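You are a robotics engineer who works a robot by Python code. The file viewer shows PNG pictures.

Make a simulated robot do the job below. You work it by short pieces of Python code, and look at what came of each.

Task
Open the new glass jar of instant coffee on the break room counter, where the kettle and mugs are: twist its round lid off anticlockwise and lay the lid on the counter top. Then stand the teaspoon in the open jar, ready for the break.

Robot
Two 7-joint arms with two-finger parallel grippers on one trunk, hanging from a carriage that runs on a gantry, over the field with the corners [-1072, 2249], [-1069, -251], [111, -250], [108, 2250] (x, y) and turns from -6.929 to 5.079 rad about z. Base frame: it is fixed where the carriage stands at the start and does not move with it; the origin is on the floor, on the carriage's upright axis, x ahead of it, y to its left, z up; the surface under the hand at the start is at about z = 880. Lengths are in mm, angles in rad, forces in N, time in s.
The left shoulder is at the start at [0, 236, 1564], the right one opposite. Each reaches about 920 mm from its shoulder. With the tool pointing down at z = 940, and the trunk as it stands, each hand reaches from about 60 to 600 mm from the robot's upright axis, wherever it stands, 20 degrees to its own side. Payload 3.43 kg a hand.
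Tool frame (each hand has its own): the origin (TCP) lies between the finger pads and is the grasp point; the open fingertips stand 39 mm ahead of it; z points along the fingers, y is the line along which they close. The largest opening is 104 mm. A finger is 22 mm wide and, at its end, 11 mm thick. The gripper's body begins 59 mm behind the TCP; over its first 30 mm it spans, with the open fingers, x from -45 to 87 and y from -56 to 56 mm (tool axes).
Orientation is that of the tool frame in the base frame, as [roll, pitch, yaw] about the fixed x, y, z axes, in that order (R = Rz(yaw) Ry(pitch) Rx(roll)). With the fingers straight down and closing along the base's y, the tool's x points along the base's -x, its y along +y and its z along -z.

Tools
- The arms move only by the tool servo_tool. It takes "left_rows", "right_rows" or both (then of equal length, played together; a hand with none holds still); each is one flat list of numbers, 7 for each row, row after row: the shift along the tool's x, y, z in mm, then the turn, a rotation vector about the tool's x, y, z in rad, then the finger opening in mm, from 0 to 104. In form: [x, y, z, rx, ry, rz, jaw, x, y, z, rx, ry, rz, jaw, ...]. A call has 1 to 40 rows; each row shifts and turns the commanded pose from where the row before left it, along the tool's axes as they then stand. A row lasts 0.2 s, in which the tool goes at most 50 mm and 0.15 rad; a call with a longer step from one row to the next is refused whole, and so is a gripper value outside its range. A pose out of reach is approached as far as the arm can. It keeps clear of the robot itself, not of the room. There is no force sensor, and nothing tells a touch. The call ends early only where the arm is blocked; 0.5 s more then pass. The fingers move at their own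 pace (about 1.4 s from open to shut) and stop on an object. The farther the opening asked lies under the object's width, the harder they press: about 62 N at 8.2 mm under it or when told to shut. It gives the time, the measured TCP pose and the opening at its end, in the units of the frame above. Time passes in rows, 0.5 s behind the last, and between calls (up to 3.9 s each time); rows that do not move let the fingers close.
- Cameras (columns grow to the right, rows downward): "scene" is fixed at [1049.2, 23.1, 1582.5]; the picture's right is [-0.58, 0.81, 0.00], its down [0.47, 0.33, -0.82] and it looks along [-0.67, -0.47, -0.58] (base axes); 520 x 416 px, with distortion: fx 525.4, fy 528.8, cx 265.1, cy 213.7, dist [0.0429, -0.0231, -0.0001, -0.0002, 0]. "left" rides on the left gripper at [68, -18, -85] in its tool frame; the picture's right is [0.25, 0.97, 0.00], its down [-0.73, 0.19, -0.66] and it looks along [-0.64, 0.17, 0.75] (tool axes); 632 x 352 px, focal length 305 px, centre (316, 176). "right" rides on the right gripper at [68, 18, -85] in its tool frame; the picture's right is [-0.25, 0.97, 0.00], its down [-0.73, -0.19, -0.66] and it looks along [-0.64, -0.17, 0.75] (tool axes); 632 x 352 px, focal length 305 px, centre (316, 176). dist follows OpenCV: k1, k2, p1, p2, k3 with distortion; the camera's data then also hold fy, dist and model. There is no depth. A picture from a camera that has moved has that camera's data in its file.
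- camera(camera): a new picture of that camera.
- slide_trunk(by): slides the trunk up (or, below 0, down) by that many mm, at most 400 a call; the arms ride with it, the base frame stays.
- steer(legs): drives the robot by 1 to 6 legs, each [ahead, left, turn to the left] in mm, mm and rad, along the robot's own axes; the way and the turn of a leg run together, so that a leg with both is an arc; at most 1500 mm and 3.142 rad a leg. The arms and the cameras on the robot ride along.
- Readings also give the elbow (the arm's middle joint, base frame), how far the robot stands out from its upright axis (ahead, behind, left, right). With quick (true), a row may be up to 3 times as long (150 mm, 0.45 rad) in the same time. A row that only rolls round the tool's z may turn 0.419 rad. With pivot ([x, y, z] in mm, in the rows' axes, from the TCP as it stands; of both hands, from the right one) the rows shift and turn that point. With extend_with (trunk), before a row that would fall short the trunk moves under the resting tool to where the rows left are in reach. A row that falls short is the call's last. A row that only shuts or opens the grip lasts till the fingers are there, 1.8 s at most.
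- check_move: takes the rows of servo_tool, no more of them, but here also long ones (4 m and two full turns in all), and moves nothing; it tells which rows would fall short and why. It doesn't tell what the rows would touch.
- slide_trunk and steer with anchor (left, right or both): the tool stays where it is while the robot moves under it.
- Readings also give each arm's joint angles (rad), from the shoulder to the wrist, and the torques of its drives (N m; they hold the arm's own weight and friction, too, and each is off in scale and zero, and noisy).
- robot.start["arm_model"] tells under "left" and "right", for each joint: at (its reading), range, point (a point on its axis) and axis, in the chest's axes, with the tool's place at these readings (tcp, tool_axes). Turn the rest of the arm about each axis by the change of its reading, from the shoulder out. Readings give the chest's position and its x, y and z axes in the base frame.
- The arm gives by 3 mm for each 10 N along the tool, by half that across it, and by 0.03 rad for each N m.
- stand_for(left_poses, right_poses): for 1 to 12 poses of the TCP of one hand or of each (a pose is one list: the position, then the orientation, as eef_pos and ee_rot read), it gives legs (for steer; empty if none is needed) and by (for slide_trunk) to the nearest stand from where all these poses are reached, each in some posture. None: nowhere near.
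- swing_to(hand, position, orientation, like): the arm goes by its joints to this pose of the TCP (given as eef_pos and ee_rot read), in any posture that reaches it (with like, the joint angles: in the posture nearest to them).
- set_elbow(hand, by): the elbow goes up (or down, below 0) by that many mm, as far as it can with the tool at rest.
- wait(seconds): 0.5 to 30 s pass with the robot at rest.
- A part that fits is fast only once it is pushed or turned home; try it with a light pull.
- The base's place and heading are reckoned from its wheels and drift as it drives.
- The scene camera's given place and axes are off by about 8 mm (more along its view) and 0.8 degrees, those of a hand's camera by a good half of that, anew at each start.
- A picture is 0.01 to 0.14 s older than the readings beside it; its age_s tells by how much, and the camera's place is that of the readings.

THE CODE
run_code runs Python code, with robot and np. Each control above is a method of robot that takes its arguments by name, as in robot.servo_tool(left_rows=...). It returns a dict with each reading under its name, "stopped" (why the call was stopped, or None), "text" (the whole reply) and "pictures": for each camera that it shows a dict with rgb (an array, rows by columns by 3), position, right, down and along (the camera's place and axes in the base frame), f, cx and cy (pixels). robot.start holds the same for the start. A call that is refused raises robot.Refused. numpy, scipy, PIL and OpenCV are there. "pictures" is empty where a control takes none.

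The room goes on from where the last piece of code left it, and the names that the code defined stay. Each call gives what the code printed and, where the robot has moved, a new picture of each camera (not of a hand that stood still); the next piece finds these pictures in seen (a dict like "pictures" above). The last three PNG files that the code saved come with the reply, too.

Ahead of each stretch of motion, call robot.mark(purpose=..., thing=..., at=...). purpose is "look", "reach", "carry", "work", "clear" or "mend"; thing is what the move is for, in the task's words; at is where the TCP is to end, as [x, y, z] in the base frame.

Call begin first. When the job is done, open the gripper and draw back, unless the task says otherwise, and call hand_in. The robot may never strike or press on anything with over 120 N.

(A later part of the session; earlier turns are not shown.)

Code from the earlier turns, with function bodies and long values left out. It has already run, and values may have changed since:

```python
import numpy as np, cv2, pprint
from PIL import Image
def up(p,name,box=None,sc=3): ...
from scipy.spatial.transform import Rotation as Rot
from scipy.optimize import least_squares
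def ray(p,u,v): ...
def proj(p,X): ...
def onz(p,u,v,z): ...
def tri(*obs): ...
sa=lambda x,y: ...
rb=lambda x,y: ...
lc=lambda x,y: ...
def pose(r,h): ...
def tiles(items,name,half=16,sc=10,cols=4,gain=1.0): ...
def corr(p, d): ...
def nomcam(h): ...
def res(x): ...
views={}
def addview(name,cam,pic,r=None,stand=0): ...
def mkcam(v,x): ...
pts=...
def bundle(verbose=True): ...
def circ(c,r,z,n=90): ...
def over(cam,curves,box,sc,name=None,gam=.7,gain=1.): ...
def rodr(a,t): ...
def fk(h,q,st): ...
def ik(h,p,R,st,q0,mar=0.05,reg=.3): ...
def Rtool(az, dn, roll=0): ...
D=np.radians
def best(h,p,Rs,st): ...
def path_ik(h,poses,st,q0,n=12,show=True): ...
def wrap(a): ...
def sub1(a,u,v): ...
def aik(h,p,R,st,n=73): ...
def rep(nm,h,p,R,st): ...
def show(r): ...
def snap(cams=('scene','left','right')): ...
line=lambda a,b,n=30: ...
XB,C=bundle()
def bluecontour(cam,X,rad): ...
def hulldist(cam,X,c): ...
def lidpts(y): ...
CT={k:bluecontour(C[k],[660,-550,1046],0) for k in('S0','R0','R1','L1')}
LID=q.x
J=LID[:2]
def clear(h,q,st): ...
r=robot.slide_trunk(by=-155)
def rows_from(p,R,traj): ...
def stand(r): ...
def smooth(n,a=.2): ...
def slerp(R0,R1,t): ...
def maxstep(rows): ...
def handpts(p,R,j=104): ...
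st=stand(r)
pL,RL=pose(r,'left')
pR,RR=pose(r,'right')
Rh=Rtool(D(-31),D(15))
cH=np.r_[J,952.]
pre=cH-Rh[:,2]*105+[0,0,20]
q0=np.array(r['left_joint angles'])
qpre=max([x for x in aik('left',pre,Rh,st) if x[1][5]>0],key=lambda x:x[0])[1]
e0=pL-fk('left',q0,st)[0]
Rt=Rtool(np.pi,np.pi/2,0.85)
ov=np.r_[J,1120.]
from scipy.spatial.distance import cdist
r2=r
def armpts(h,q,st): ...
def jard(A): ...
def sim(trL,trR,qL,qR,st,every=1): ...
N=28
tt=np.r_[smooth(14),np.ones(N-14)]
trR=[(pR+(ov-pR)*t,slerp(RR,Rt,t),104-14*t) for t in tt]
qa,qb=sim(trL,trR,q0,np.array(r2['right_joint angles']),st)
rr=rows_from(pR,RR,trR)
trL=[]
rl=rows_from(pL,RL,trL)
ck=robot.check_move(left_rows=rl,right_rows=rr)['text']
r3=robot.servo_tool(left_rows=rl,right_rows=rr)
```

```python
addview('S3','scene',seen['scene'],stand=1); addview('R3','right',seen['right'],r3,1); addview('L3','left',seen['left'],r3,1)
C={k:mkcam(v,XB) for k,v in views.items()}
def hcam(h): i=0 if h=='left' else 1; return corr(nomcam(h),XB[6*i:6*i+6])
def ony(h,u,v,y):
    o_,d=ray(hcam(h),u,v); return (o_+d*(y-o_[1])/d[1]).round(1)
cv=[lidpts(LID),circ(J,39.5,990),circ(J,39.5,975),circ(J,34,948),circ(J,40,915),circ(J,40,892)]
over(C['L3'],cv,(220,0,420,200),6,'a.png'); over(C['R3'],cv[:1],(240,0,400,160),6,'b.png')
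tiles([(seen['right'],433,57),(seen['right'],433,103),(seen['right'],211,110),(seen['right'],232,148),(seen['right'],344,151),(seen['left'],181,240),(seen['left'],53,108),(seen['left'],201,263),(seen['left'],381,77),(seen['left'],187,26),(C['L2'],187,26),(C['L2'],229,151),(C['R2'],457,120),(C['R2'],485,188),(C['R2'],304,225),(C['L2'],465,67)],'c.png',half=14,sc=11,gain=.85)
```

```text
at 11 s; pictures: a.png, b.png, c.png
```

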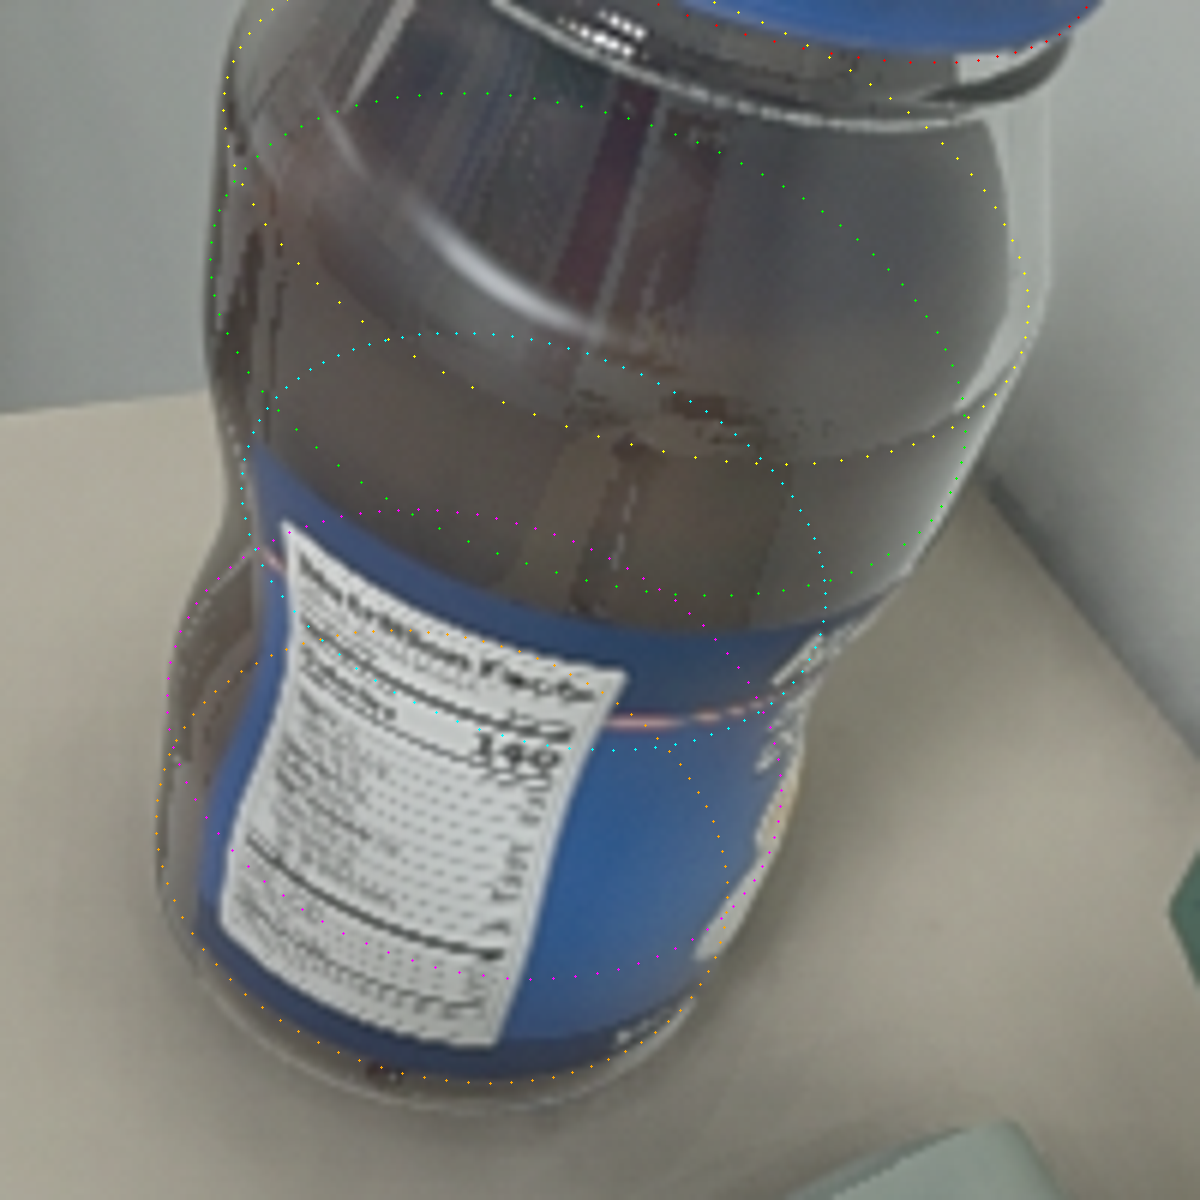

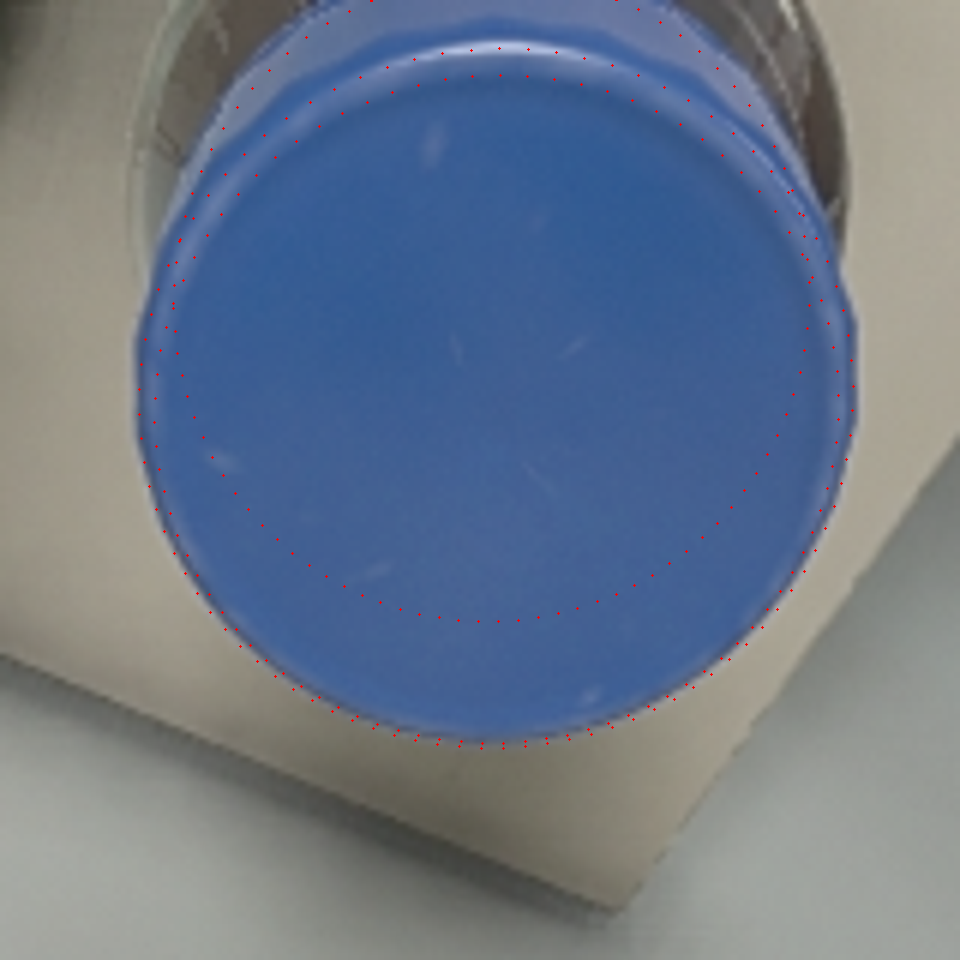

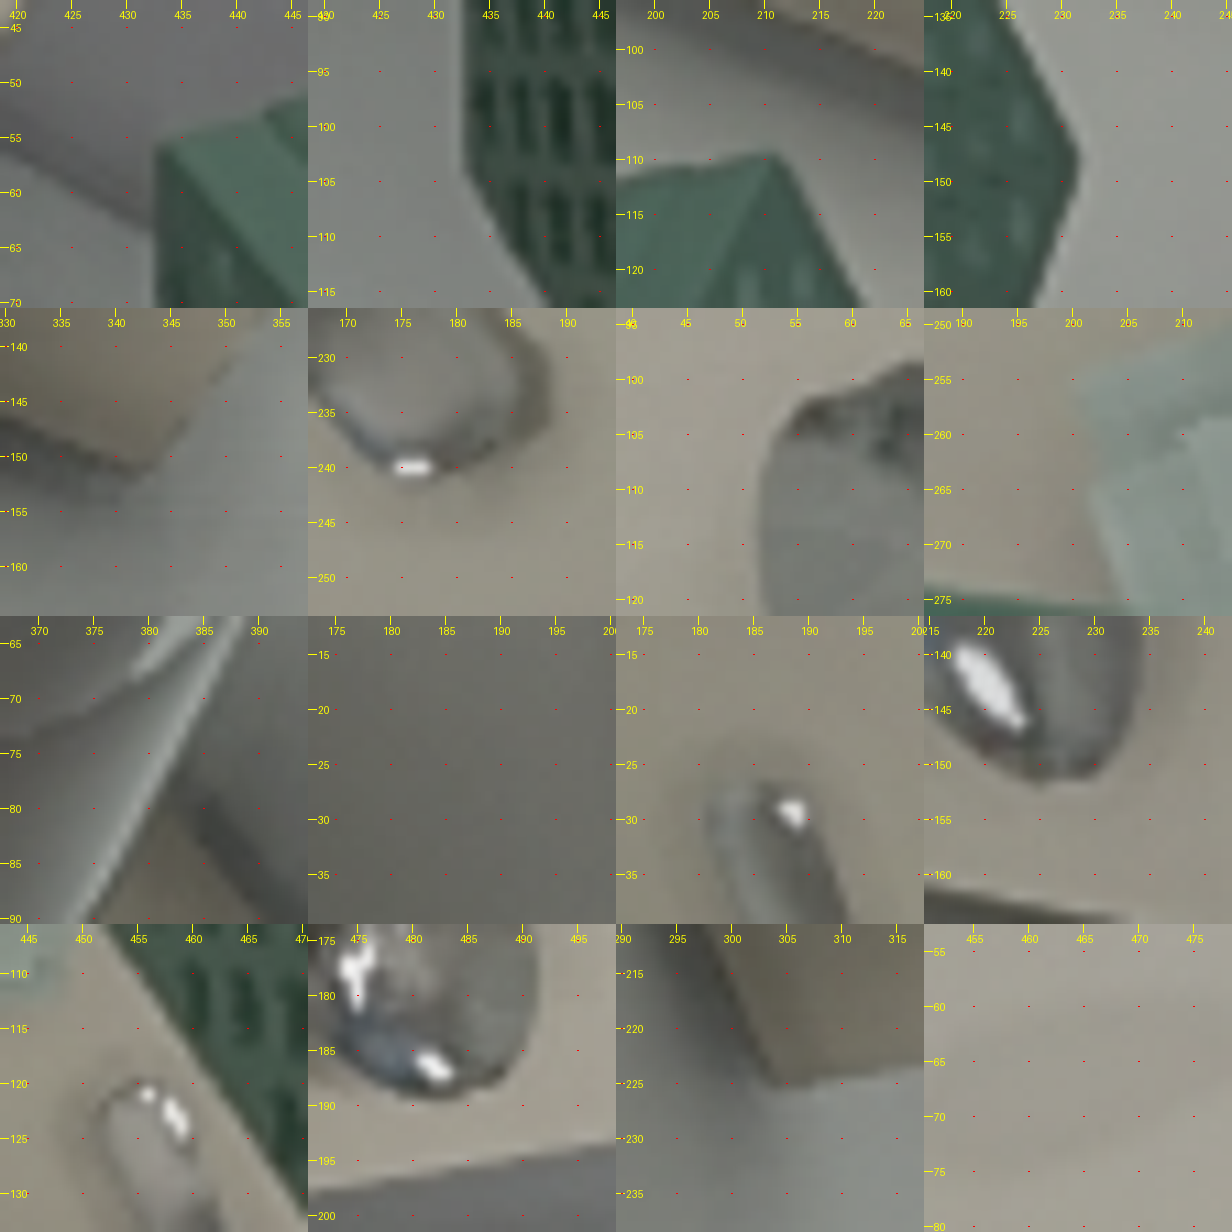

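```python
hw=90.9/2+1.15
print([ony('right',*a) for a in[(432.6,55.7,hw),(432.6,104,hw),(211,109.3,-hw),(231.8,148,-hw)]])
hw=53.1
print([ony('right',*a) for a in[(448.8,49.2,hw),(446.8,98,hw),(199,109.7,-hw),(220.7,148.5,-hw)]])
pts['c1'][1].extend([('R3',342.8,152,1),('R2',303.8,225.7,1)])
pts['hend'][1].extend([('L3',181,239.3,1.5),('L2',185,26.5,1),('R2',454.7,120,1)])
pts['btip'][1].extend([('L3',54.5,103,1.5),('L2',228.7,151.5,1),('R2',486.5,188.3,1)])
pts['cl1'][1].append(('L3',200.3,255.3,1.5))
XB,C=bundle()
CT['R3']=bluecontour(C['R3'],[660,-550,1046],0); CT['R3']=CT['R3'][CT['R3'][:,1]>30]
CT['R2']=bluecontour(C['R2'],[660,-550,1046],0)
q=least_squares(lambda y:np.concatenate([hulldist(C[k],lidpts(y),CT[k]) for k in CT]),[660,-550,32,1047,1020],loss='soft_l1',f_scale=.5)
print(q.x.round(1),[np.round(np.std(hulldist(C[k],lidpts(q.x),CT[k])),2) for k in CT]); LID=q.x; J=LID[:2]
# profile from the outline in the left picture
def prof(cam,u,v,J):
    o_,d=ray(cam,u,v); 
    zs=np.linspace(885,1030,300); X=o_+d*((zs-o_[2])/d[2])[:,None]; rr_=np.linalg.norm(X[:,:2]-J,axis=1); i=rr_.argmin(); return round(zs[i]),round(rr_[i],1)
for x,y in[(222,100),(212,200),(203,330),(212,420),(225,490),(215,550),(178,620),(160,750),(155,850)]:
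    print('L',prof(C['L3'],220+x/6-.5,y/6-.5,J))
for x,y in[(1052,150),(1050,290),(1000,420),(950,520),(880,610),(820,690),(805,750),(790,830),(750,920)]:
    print('R',prof(C['L3'],220+x/6-.5,y/6-.5,J))
```

```text
[array([10.2, 46.6, 36.9]), array([-11.1,  46.6,  36.9]), array([ 10.7, -46.6,  35.7]), array([-10.6, -46.6,  35.8])]
[array([10.6, 53.1, 38.4]), array([-10.8,  53.1,  38.8]), array([ 10.7, -53.1,  38.2]), array([-11. , -53.1,  38.1])]
st1 [ 538.4 -284.5  881.2] [('S0', [0.2, 0.2]), ('R0', [-0.2, 0.3]), ('L0', [-0.0, -0.7])]
st2 [ 582.1 -170.1  881.2] [('S0', [-0.4, 0.3]), ('L0', [-0.3, 0.3]), ('R0', [0.7, -0.5]), ('L1', [-0.4, -0.3]), ('R1', [0.6, -1.1])]
c1 [ 768.9 -691.6  881.2] [('S0', [-0.1, -0.0]), ('R0', [0.7, 0.2]), ('R1', [0.4, -0.1]), ('R3', [-0.6, 0.3]), ('R2', [-0.1, 0.1])]
c2 [767.3 -98.9 881.2] [('R0', [-0.1, -0.4]), ('L0', [-0.2, 0.1]), ('L1', [0.2, 0.3])]
cl1 [ 596.  -453.3  882.6] [('S0', [0.2, 0.2]), ('R0', [-0.0, 0.8]), ('L0', [0.0, -0.5]), ('R1', [-0.9, 1.6]), ('L3', [-0.7, 1.1])]
cl2 [ 444.6 -461.3  888.1] [('S0', [0.3, 0.2]), ('R0', [-0.2, 0.2])]
cl3 [ 444.3 -598.2  890.3] [('S0', [-0.6, -0.4]), ('R0', [0.3, -0.3])]
hend [ 611.1 -446.   883.2] [('S0', [0.1, 0.1]), ('R0', [-0.6, 0.4]), ('L0', [-0.2, -0.0]), ('R1', [-0.0, 0.6]), ('L3', [-0.2, -0.2]), ('L2', [0.7, -0.5]), ('R2', [-0.1, 0.1])]
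lid [ 659.5 -548.2 1045.5] [('S0', [0.1, 0.1]), ('R0', [-0.1, 0.1])]
btip [ 741.9 -395.8  890.2] [('R1', [1.2, -0.9]), ('L1', [0.1, 0.4]), ('R0', [0.4, -0.4]), ('S0', [0.6, -0.3]), ('L3', [2.9, -2.4]), ('L2', [0.9, -0.2]), ('R2', [0.1, -0.1])]
tool R0 [ 0.1 -0.3]
tool R0 [0.2 0. ]
tool R0 [0.1 0.1]
tool L0 [-1.4 -0.5]
tool L1 [ 0.2 -0. ]
tool L1 [ 0.1 -0.1]
tool L1 [0.1 0. ]
tool R1 [-0.1 -0. ]
tool R1 [ 0.1 -0.2]
[-0.8248, 2.3967, 2.3852, 0.006, 0.0001, 0.0079, -3.8194, 2.5124, 7.1496, -0.0036, 0.0086, -0.0049, -5.827, 1.8807, 4.3425, -0.0133, 0.0056, -0.0049, 10.6207, 52.8266, 38.5595, -30.4225, 10.5214, -2.5098, -1.6275, 0.0028, 881.1752]
[ 659.4 -548.3   31.4 1046.9 1020.2] [np.float64(0.29), np.float64(0.32), np.float64(0.35), np.float64(0.5), np.float64(0.62), np.float64(0.62)]
L (990, np.float64(39.0))
L (980, np.float64(39.0))
L (966, np.float64(38.8))
L (955, np.float64(37.0))
L (946, np.float64(34.9))
L (937, np.float64(35.3))
L (926, np.float64(38.6))
L (903, np.float64(39.4))
L (885, np.float64(38.9))
R (1009, np.float64(34.0))
R (998, np.float64(39.3))
R (985, np.float64(40.7))
R (973, np.float64(40.9))
R (959, np.float64(38.7))
R (945, np.float64(36.8))
R (936, np.float64(38.3))
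R (924, np.float64(41.1))
R (906, np.float64(42.0))
at 11 s; pictures: none, as the robot has not moved
```

```python
q=least_squares(lambda y:hulldist(C['R3'],lidpts(np.r_[y,1047,1020]),CT['R3']),[660,-550,32],loss='soft_l1',f_scale=.5); print(q.x.round(1))
JR=(q.x[:2]+J)/2
pL,RL=pose(r3,'left'); pR,RR=pose(r3,'right')
cH=np.r_[J,944.]+Rh[:,1]*0.6; hold=cH-Rh[:,2]*20; lidp=np.r_[JR,1053.]
tt=smooth(7,.3)
trL=[(pL+(hold-pL)*t,slerp(RL,Rh,t),104) for t in tt]; trR=[(pR+(lidp-pR)*t,slerp(RR,Rt,t),90) for t in tt]
trL.append((hold,Rh,0)); trR.append((lidp,Rt,90))
qa,qb=sim(trL,trR,np.array(r3['left_joint angles']),np.array(r3['right_joint angles']),stand(r3),3); print(qb.round(2))
rl=rows_from(pL,RL,trL); rr=rows_from(pR,RR,trR)
rl[-7:-1]=[0]*6; rr[-7:-1]=[0]*6
ck=robot.check_move(left_rows=rl,right_rows=rr)['text']; print(ck); assert 'every row is in reach' in ck
robot.mark(purpose='reach',thing='jar of instant coffee and its lid',at=hold.round().tolist())
r4=robot.servo_tool(left_rows=rl,right_rows=rr); show(r4); print(hold,lidp)
```

```text
[ 659.  -547.9   31.4]
0 [ 578. -498.  995.] minz 967 hh 86 arm 91 jar 35 mug 35 e 0.0 0.0 [-0.91  0.26 -0.03  1.29  1.98  0.49  0.97]
3 [ 614. -521.  970.] minz 941 hh 60 arm 76 jar 13 mug 34 e 0.0 0.0 [-0.89  0.48 -0.12  1.03  1.73  0.41  1.29]
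6 [ 643. -539.  949.] minz 921 hh 30 arm 51 jar 11 mug 52 e 0.0 0.0 [-0.87  0.74 -0.22  0.69  1.23  0.38  1.82]
7 [ 643. -539.  949.] minz 921 hh 30 arm 51 jar 0 mug 52 e 0.0 0.0 [-0.87  0.74 -0.22  0.69  1.23  0.38  1.82]
[0.13 0.21 0.79 0.85 2.27 2.35 2.98]
every row is in reach
stopped None
clock 13.8
left_eef_pos [642.6, -538.6, 948.4]
left_ee_rot [3.129, -1.305, -0.527]
left_gripper_width 73.1
left_joint angles [-0.869, 0.735, -0.215, 0.707, 1.288, 0.375, 1.768]
left_joint torques [-0.96, 16.91, 20.28, 13.95, -0.52, 0.13, -0.22]
right_eef_pos [660.6, -549.2, 1052.9]
right_ee_rot [-3.139, -0.004, 2.291]
right_gripper_width 90.9
right_joint angles [0.133, 0.223, 0.784, 0.852, 2.253, 2.372, 2.967]
right_joint torques [0.75, 16.9, 15.52, 9.47, 0.1, -0.12, -0.15]
robot x, y, heading [100.1, -236.6, -0.006]
chest position [101.8, -236.3, 1409.3]
[ 642.5052452  -538.90987223  949.1763809 ] [ 659.18834791 -548.14181575 1053.        ]
at 14 s; pictures: scene, right, left
```

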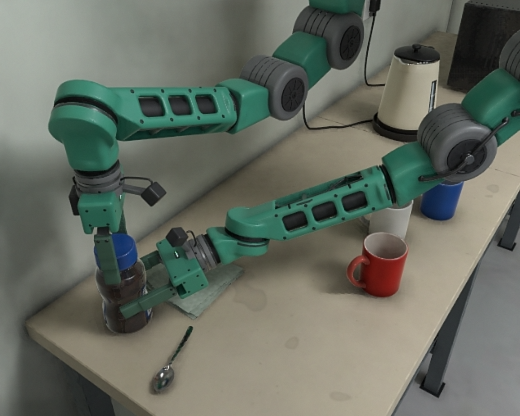

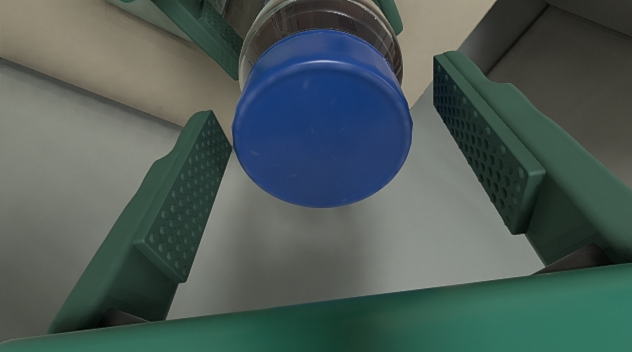

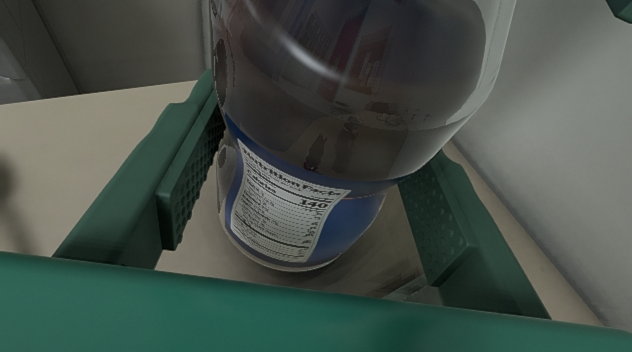

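```python
addview('S4','scene',seen['scene'],stand=1); addview('R4','right',seen['right'],r4,1); addview('L4','left',seen['left'],r4,1)
C={k:mkcam(v,XB) for k,v in views.items()}
ct=bluecontour(C['R4'],[660,-550,1046],0)
q=least_squares(lambda y:hulldist(C['R4'],lidpts(np.r_[y[:2],31.4,y[2],y[2]-27]),ct),[660,-550,1047],loss='soft_l1',f_scale=.5); print(q.x.round(1))
pR,RR=pose(r4,'right'); print('lid in tool',(RR.T@(q.x-pR)).round(1))
over(C['R4'],[lidpts(np.r_[q.x[:2],31.4,q.x[2],q.x[2]-27])],(200,0,460,220),4,'a.png')
hw=73.1/2+1.1
print('pad base',ony('left',172,250,-hw),ony('left',434,284,hw),ony('left',469,246,hw))
up(seen['scene'],'b.png',(40,150,280,360),5)
tiles([(seen['left'],172,250),(seen['left'],434,284),(seen['left'],469,246),(seen['left'],168,200)],'c.png',half=14,sc=11,gain=2.5)
```

```text
[ 659.6 -548.6 1047.9]
lid in tool [ 1.1 -0.3  5.1]
pad base [ -9.6 -37.6 -36.7] [ -8.4  37.7 -36.8] [ 10.5  37.7 -36.4]
at 14 s; pictures: a.png, b.png, c.png
```

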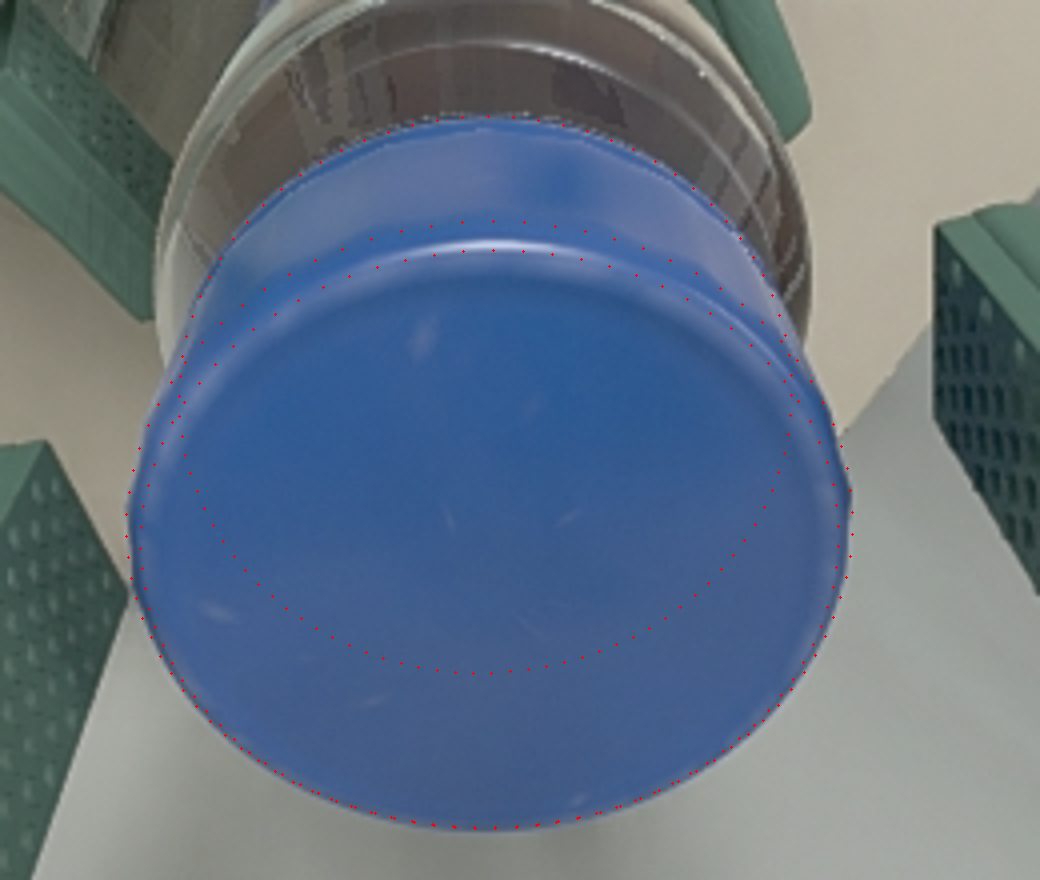

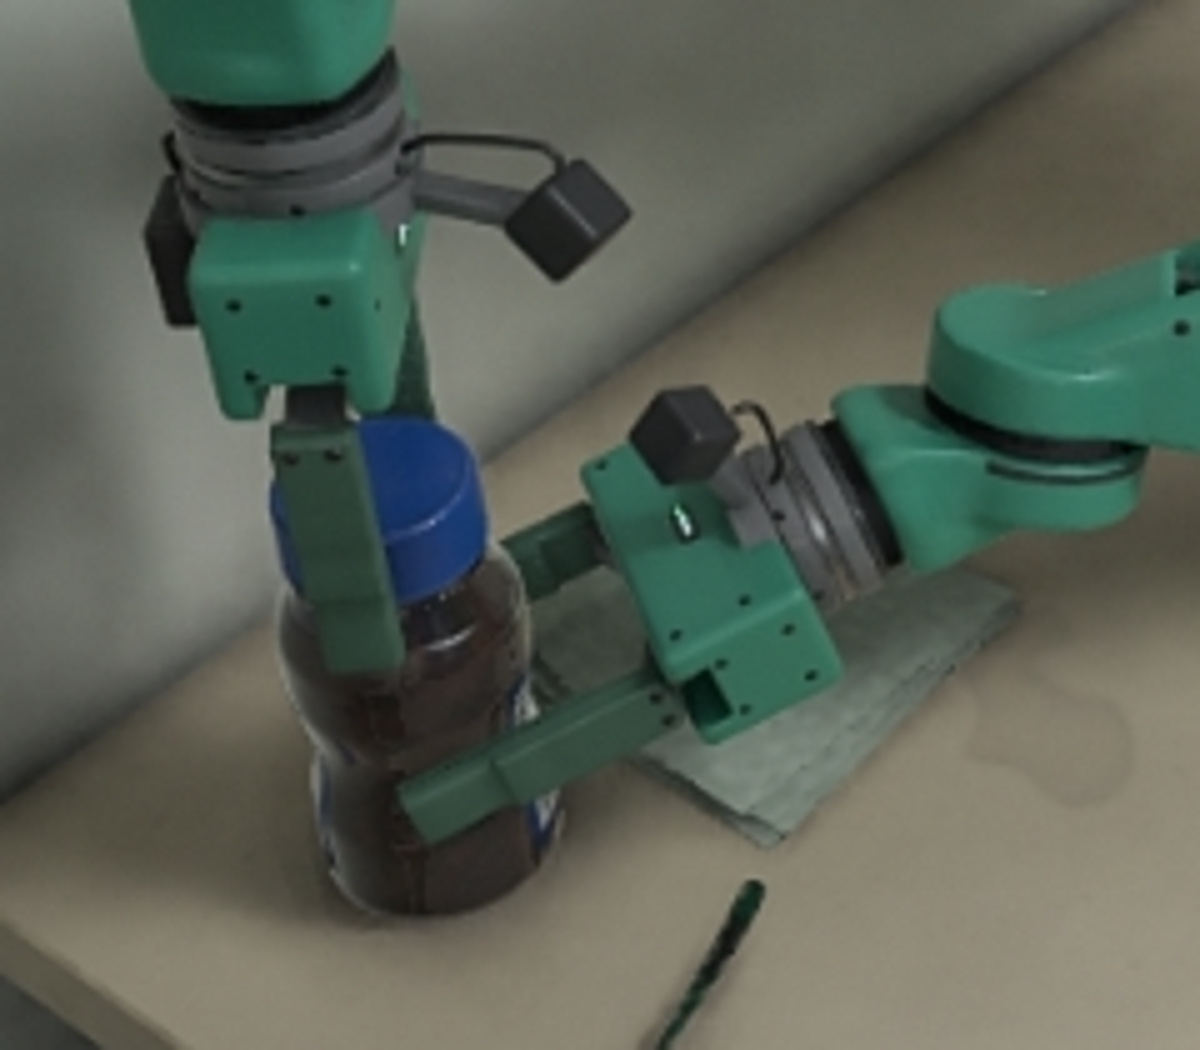

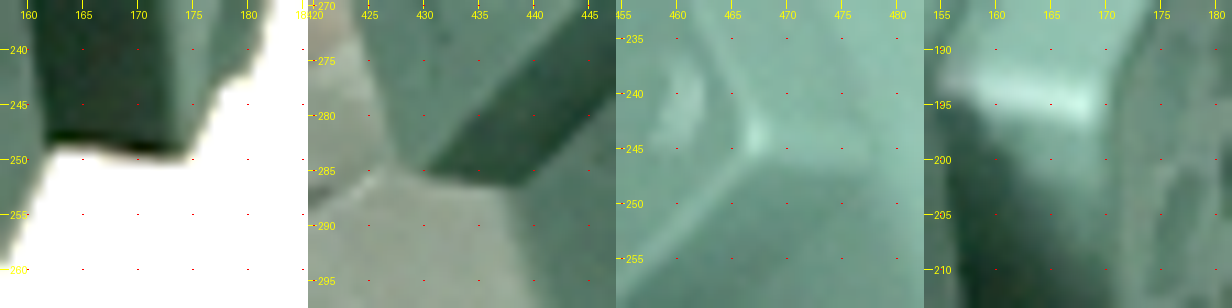

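```python
robot.mark(purpose='work',thing='lid of the coffee jar',at=[659.6,-548.6,1054.5])
rows=[0.9,0,0,0,0,0,90]+[0,0,0,0,0,0,0]
for a in(.06,.12,.18,.25,.3,.3,.3): rows+=[0,0,-a*0.8,0,0,-a,0]
r5=robot.servo_tool(right_rows=rows); show(r5)
TW=1.51
```

```text
stopped None
clock 17.0
left_eef_pos [642.9, -538.1, 948.4]
left_ee_rot [3.122, -1.306, -0.516]
left_gripper_width 73.1
left_joint angles [-0.871, 0.738, -0.218, 0.703, 1.279, 0.382, 1.777]
left_joint torques [-1.99, 15.86, 19.94, 14.35, -0.64, -0.29, -0.21]
right_eef_pos [659.9, -549.4, 1053.0]
right_ee_rot [3.141, -0.005, -2.485]
right_gripper_width 65.3
right_joint angles [0.133, 0.154, 1.007, 0.637, 2.321, 2.264, 1.532]
right_joint torques [-0.26, 18.69, 17.02, 10.56, 0.6, 0.05, -0.2]
robot x, y, heading [100.1, -236.6, -0.006]
chest position [101.8, -236.2, 1409.7]
at 17 s; pictures: scene, right
```

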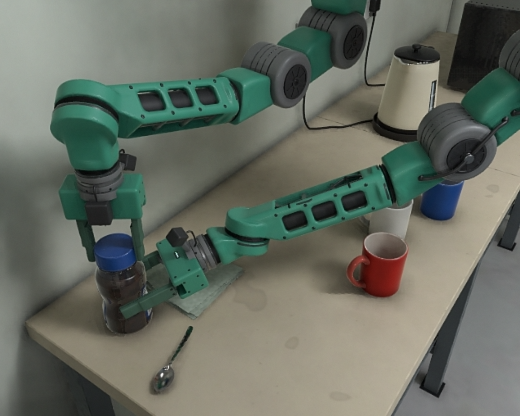

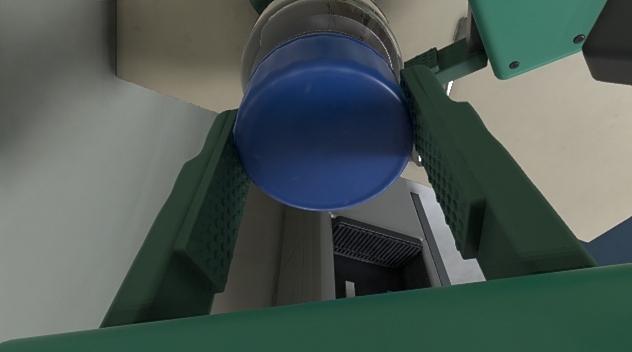

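```python
L5=robot.camera(camera='left')['pictures']['left']; R5=seen['right']
def enh(p,box,sc,lo=None):
    a=np.asarray(p['rgb']).astype(np.float32)[box[1]:box[3],box[0]:box[2]]
    g=a.mean(2); d=cv2.GaussianBlur(g,(0,0),1)-cv2.GaussianBlur(g,(0,0),6)
    return cv2.resize(np.clip(128+d*25,0,255).astype(np.uint8),None,fx=sc,fy=sc,interpolation=cv2.INTER_CUBIC)
box=(225,20,425,220)
Image.fromarray(np.hstack([enh(C['R4'],box,3.5),enh(R5,box,3.5)])).save('a.png')
Image.fromarray(np.vstack([np.asarray(C['L4']['rgb']),np.asarray(L5['rgb'])]).astype(np.uint8)).resize((948,1056)).save('b.png')
```

```text
at 17 s; pictures: a.png, b.png
```

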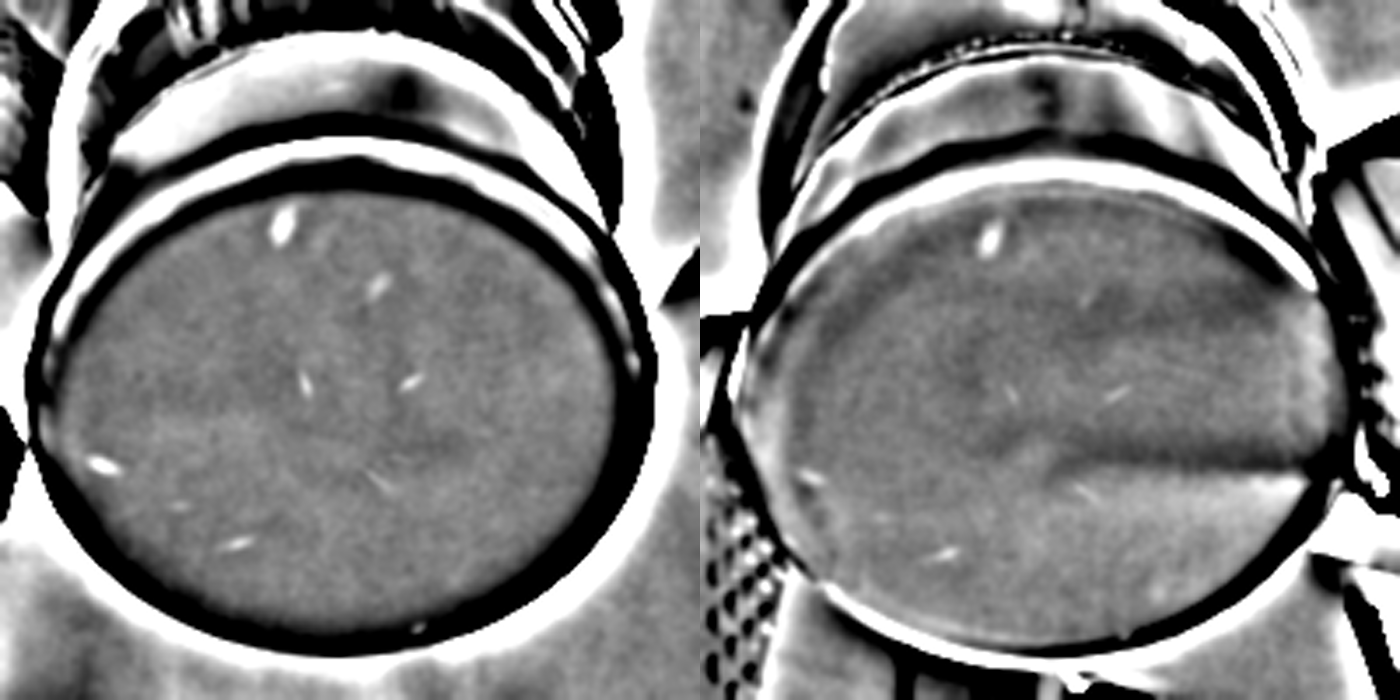

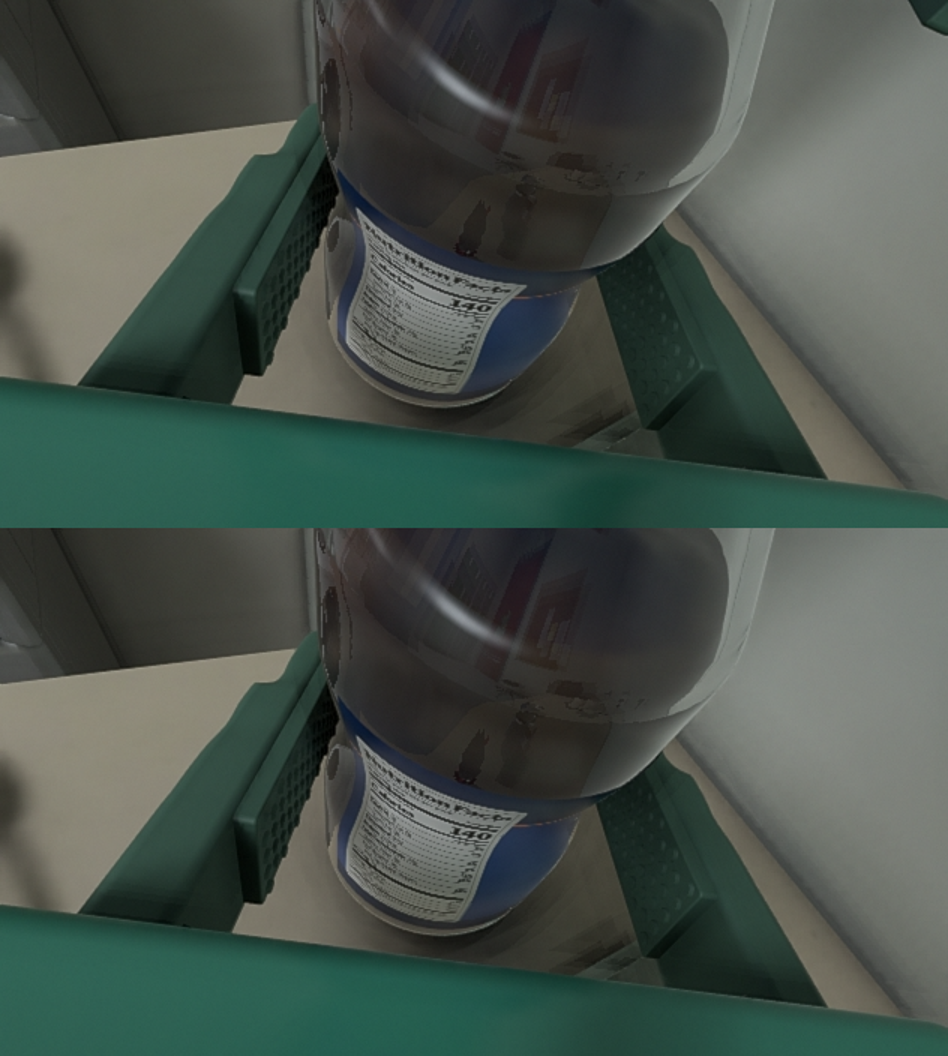

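```python
robot.mark(purpose='work',thing='lid of the coffee jar',at=[659.6,-548.6,1058])
rows=[]
seq=[.2,.32]+[.36]*10+[.22]
for a in seq: rows+=[0,0,-a*0.8,0,0,-a,0]
ck=robot.check_move(right_rows=rows)['text']; print(ck,sum(seq)); assert 'every row is in reach' in ck
r6=robot.servo_tool(right_rows=rows); show(r6); TW+=sum(seq); print(TW,1053+.8*TW)
up(seen['scene'],'a.png',(60,180,200,345),7)
```

```text
every row is in reach 4.34
stopped None
clock 20.0
left_eef_pos [642.0, -538.4, 947.9]
left_ee_rot [3.123, -1.305, -0.524]
left_gripper_width 73.1
left_joint angles [-0.871, 0.73, -0.215, 0.719, 1.299, 0.375, 1.759]
left_joint torques [-0.4, 17.11, 20.59, 14.83, -0.44, 0.13, -0.27]
right_eef_pos [658.3, -549.2, 1057.2]
right_ee_rot [3.14, -0.002, 1.858]
right_gripper_width 65.3
right_joint angles [0.133, 0.113, 1.307, 0.283, 2.423, 2.103, -2.714]
right_joint torques [0.77, 16.83, 15.93, 9.62, 0.04, -0.02, -0.11]
robot x, y, heading [100.1, -236.6, -0.006]
chest position [102.9, -237.5, 1408.5]
5.85 1057.68
at 20 s; pictures: scene, right, a.png
```

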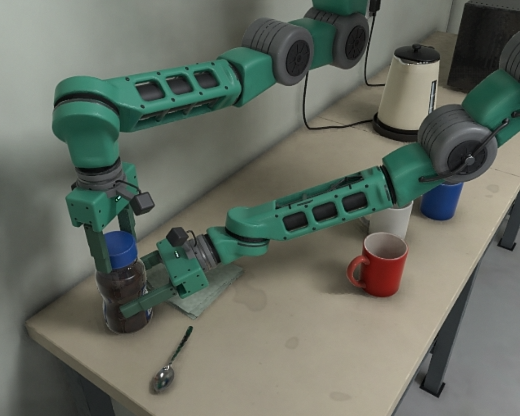

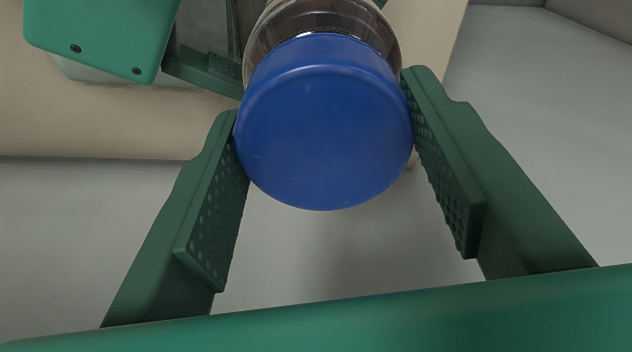

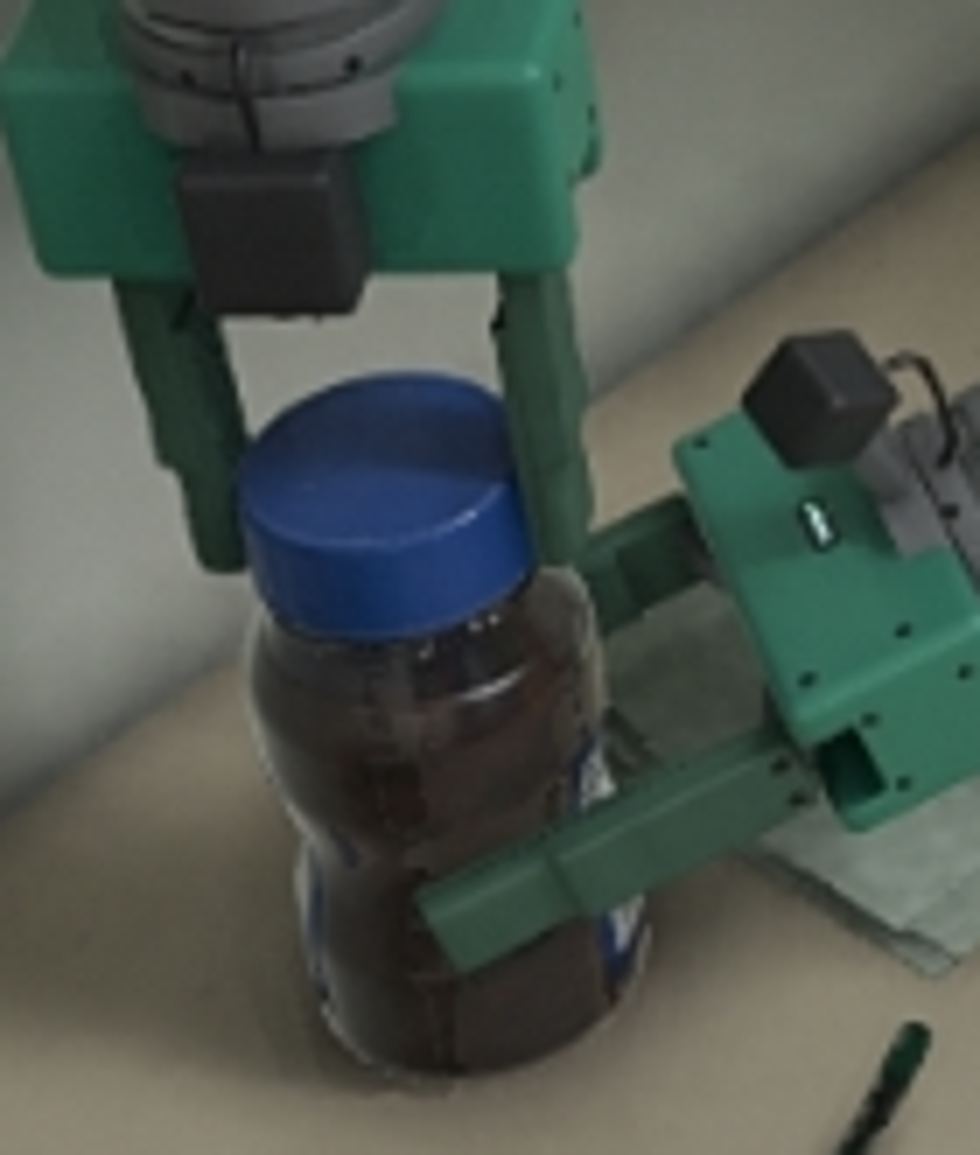

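```python
S6=seen['scene']; R6=seen['right']
robot.mark(purpose='work',thing='lid of the coffee jar',at=[659.6,-548.6,1063.5])
r7=robot.servo_tool(right_rows=[0,0,-3,0,0,0,0]*2); show(r7)
S7=robot.camera(camera='scene')['pictures']['scene']
Image.fromarray(np.hstack([np.asarray(over(dict(C['S0'],rgb=x['rgb']),[],(75,200,175,345),7)) for x in(S6,S7)])).save('a.png')
```

```text
stopped None
clock 20.9
left_eef_pos [642.0, -538.4, 947.9]
left_ee_rot [3.123, -1.305, -0.524]
left_gripper_width 73.1
left_joint angles [-0.871, 0.73, -0.215, 0.717, 1.297, 0.375, 1.759]
left_joint torques [-0.3, 17.11, 20.46, 14.72, -0.51, 0.39, -0.29]
right_eef_pos [658.9, -547.8, 1063.5]
right_ee_rot [-3.141, 0.0, 1.858]
right_gripper_width 65.3
right_joint angles [0.131, 0.119, 1.314, 0.278, 2.414, 2.119, -2.717]
right_joint torques [1.13, 16.52, 16.46, 10.2, 0.04, -0.1, -0.09]
robot x, y, heading [100.1, -236.6, -0.006]
chest position [102.9, -237.5, 1408.5]
at 21 s; pictures: scene, right, a.png
```

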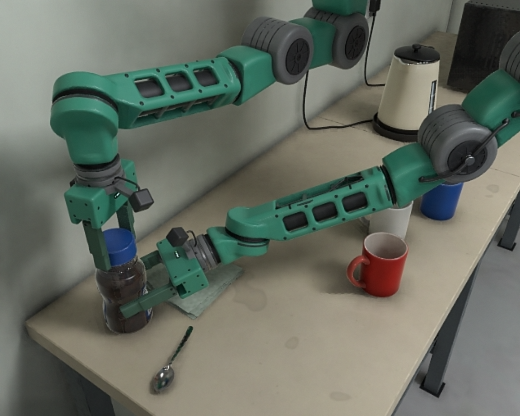

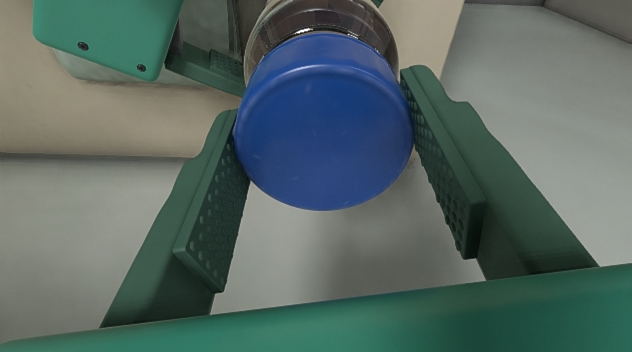

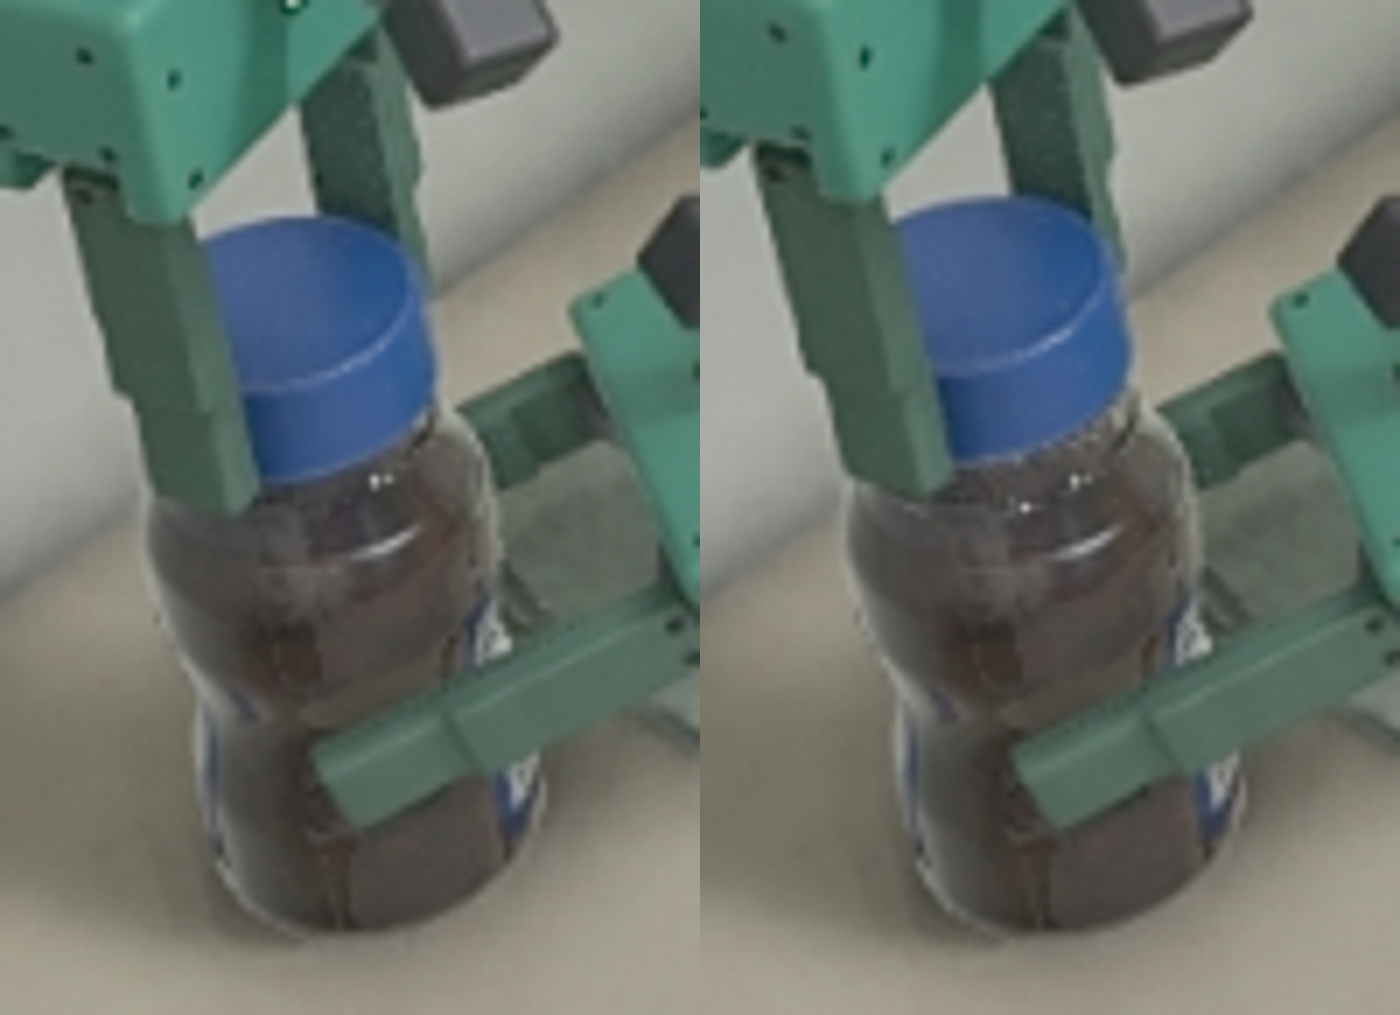

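```python
from scipy.interpolate import CubicSpline, PchipInterpolator
def curve(way,n,a=.25):
    way=np.array(way,float); d=np.r_[0,np.cumsum(np.linalg.norm(np.diff(way,axis=0),axis=1))]
    f=PchipInterpolator(d,way); u=np.linspace(0,d[-1],400); X=f(u); sl=np.r_[0,np.cumsum(np.linalg.norm(np.diff(X,axis=0),axis=1))]
    return [f(np.interp(t*sl[-1],sl,u)) for t in smooth(n,a)]
pR,RR=pose(r7,'right'); pL,RL=pose(r7,'left')
yawR=Rtool(np.pi,np.pi/2,0.85-TW)
way=[pR,pR+[0,0,28],[640,-551,1118],[545,-560,1122]]
trR=[(p,yawR,0) for p in curve(way,8)]
qa,qb=sim([(pL,RL,73)]*8,trR,np.array(r7['left_joint angles']),np.array(r7['right_joint angles']),stand(r7),1); print([a[0].round() for a in trR],qb.round(2))
rr=rows_from(pR,RR,trR); print(maxstep(rr))
ck=robot.check_move(right_rows=rr)['text']; print(ck); assert 'every row is in reach' in ck
robot.mark(purpose='carry',thing='lid of the coffee jar',at=[355,-565,914])
r8=robot.servo_tool(right_rows=rr); show(r8)
```

```text
0 [ 642. -538.  948.] minz 920 hh 38 arm 65 jar 0 mug 47 e 0.0 0.0 [-0.87  0.72 -0.21  0.73  1.31  0.37  1.75]
1 [ 642. -538.  948.] minz 920 hh 37 arm 77 jar 0 mug 47 e 0.0 0.0 [-0.87  0.72 -0.21  0.73  1.31  0.37  1.75]
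2 [ 642. -538.  948.] minz 920 hh 40 arm 85 jar 0 mug 47 e 0.0 0.0 [-0.87  0.72 -0.21  0.73  1.31  0.37  1.75]
3 [ 642. -538.  948.] minz 920 hh 37 arm 80 jar 0 mug 47 e 0.0 0.0 [-0.87  0.72 -0.21  0.73  1.31  0.37  1.75]
4 [ 642. -538.  948.] minz 920 hh 33 arm 76 jar 0 mug 47 e 0.0 0.0 [-0.87  0.72 -0.21  0.73  1.31  0.37  1.75]
5 [ 642. -538.  948.] minz 920 hh 29 arm 74 jar 0 mug 47 e 0.0 0.0 [-0.87  0.72 -0.21  0.73  1.31  0.37  1.75]
6 [ 642. -538.  948.] minz 920 hh 28 arm 73 jar 0 mug 47 e 0.0 6.0 [-0.87  0.72 -0.21  0.73  1.31  0.37  1.75]
7 [ 642. -538.  948.] minz 920 hh 30 arm 73 jar 0 mug 47 e 0.0 8.5 [-0.87  0.72 -0.21  0.73  1.31  0.37  1.75]
[array([ 659., -548., 1073.]), array([ 659., -548., 1095.]), array([ 646., -550., 1115.]), array([ 624., -553., 1120.]), array([ 600., -556., 1121.]), array([ 576., -558., 1122.]), array([ 555., -559., 1122.]), array([ 545., -560., 1122.])] [ 0.18 -0.51  1.64  0.81  2.18  2.47 -2.98]
(np.float64(23.9), np.float64(0.001))
right hand would fall short: row 8 (row 8: joint 3, 7 at its end (1 is at the shoulder); short by 10.0 mm and 0.0 rad; another posture of the arm reaches the last pose; with extend_with the robot looks for a place from which the rows are in reach)
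Traceback (most recent call last):
  File "code27", line 13, in <module>
    ck=robot.check_move(right_rows=rr)['text']; print(ck); assert 'every row is in reach' in ck
                                                                  ^^^^^^^^^^^^^^^^^^^^^^^^^^^^^
AssertionError
at 21 s; pictures: scene
```

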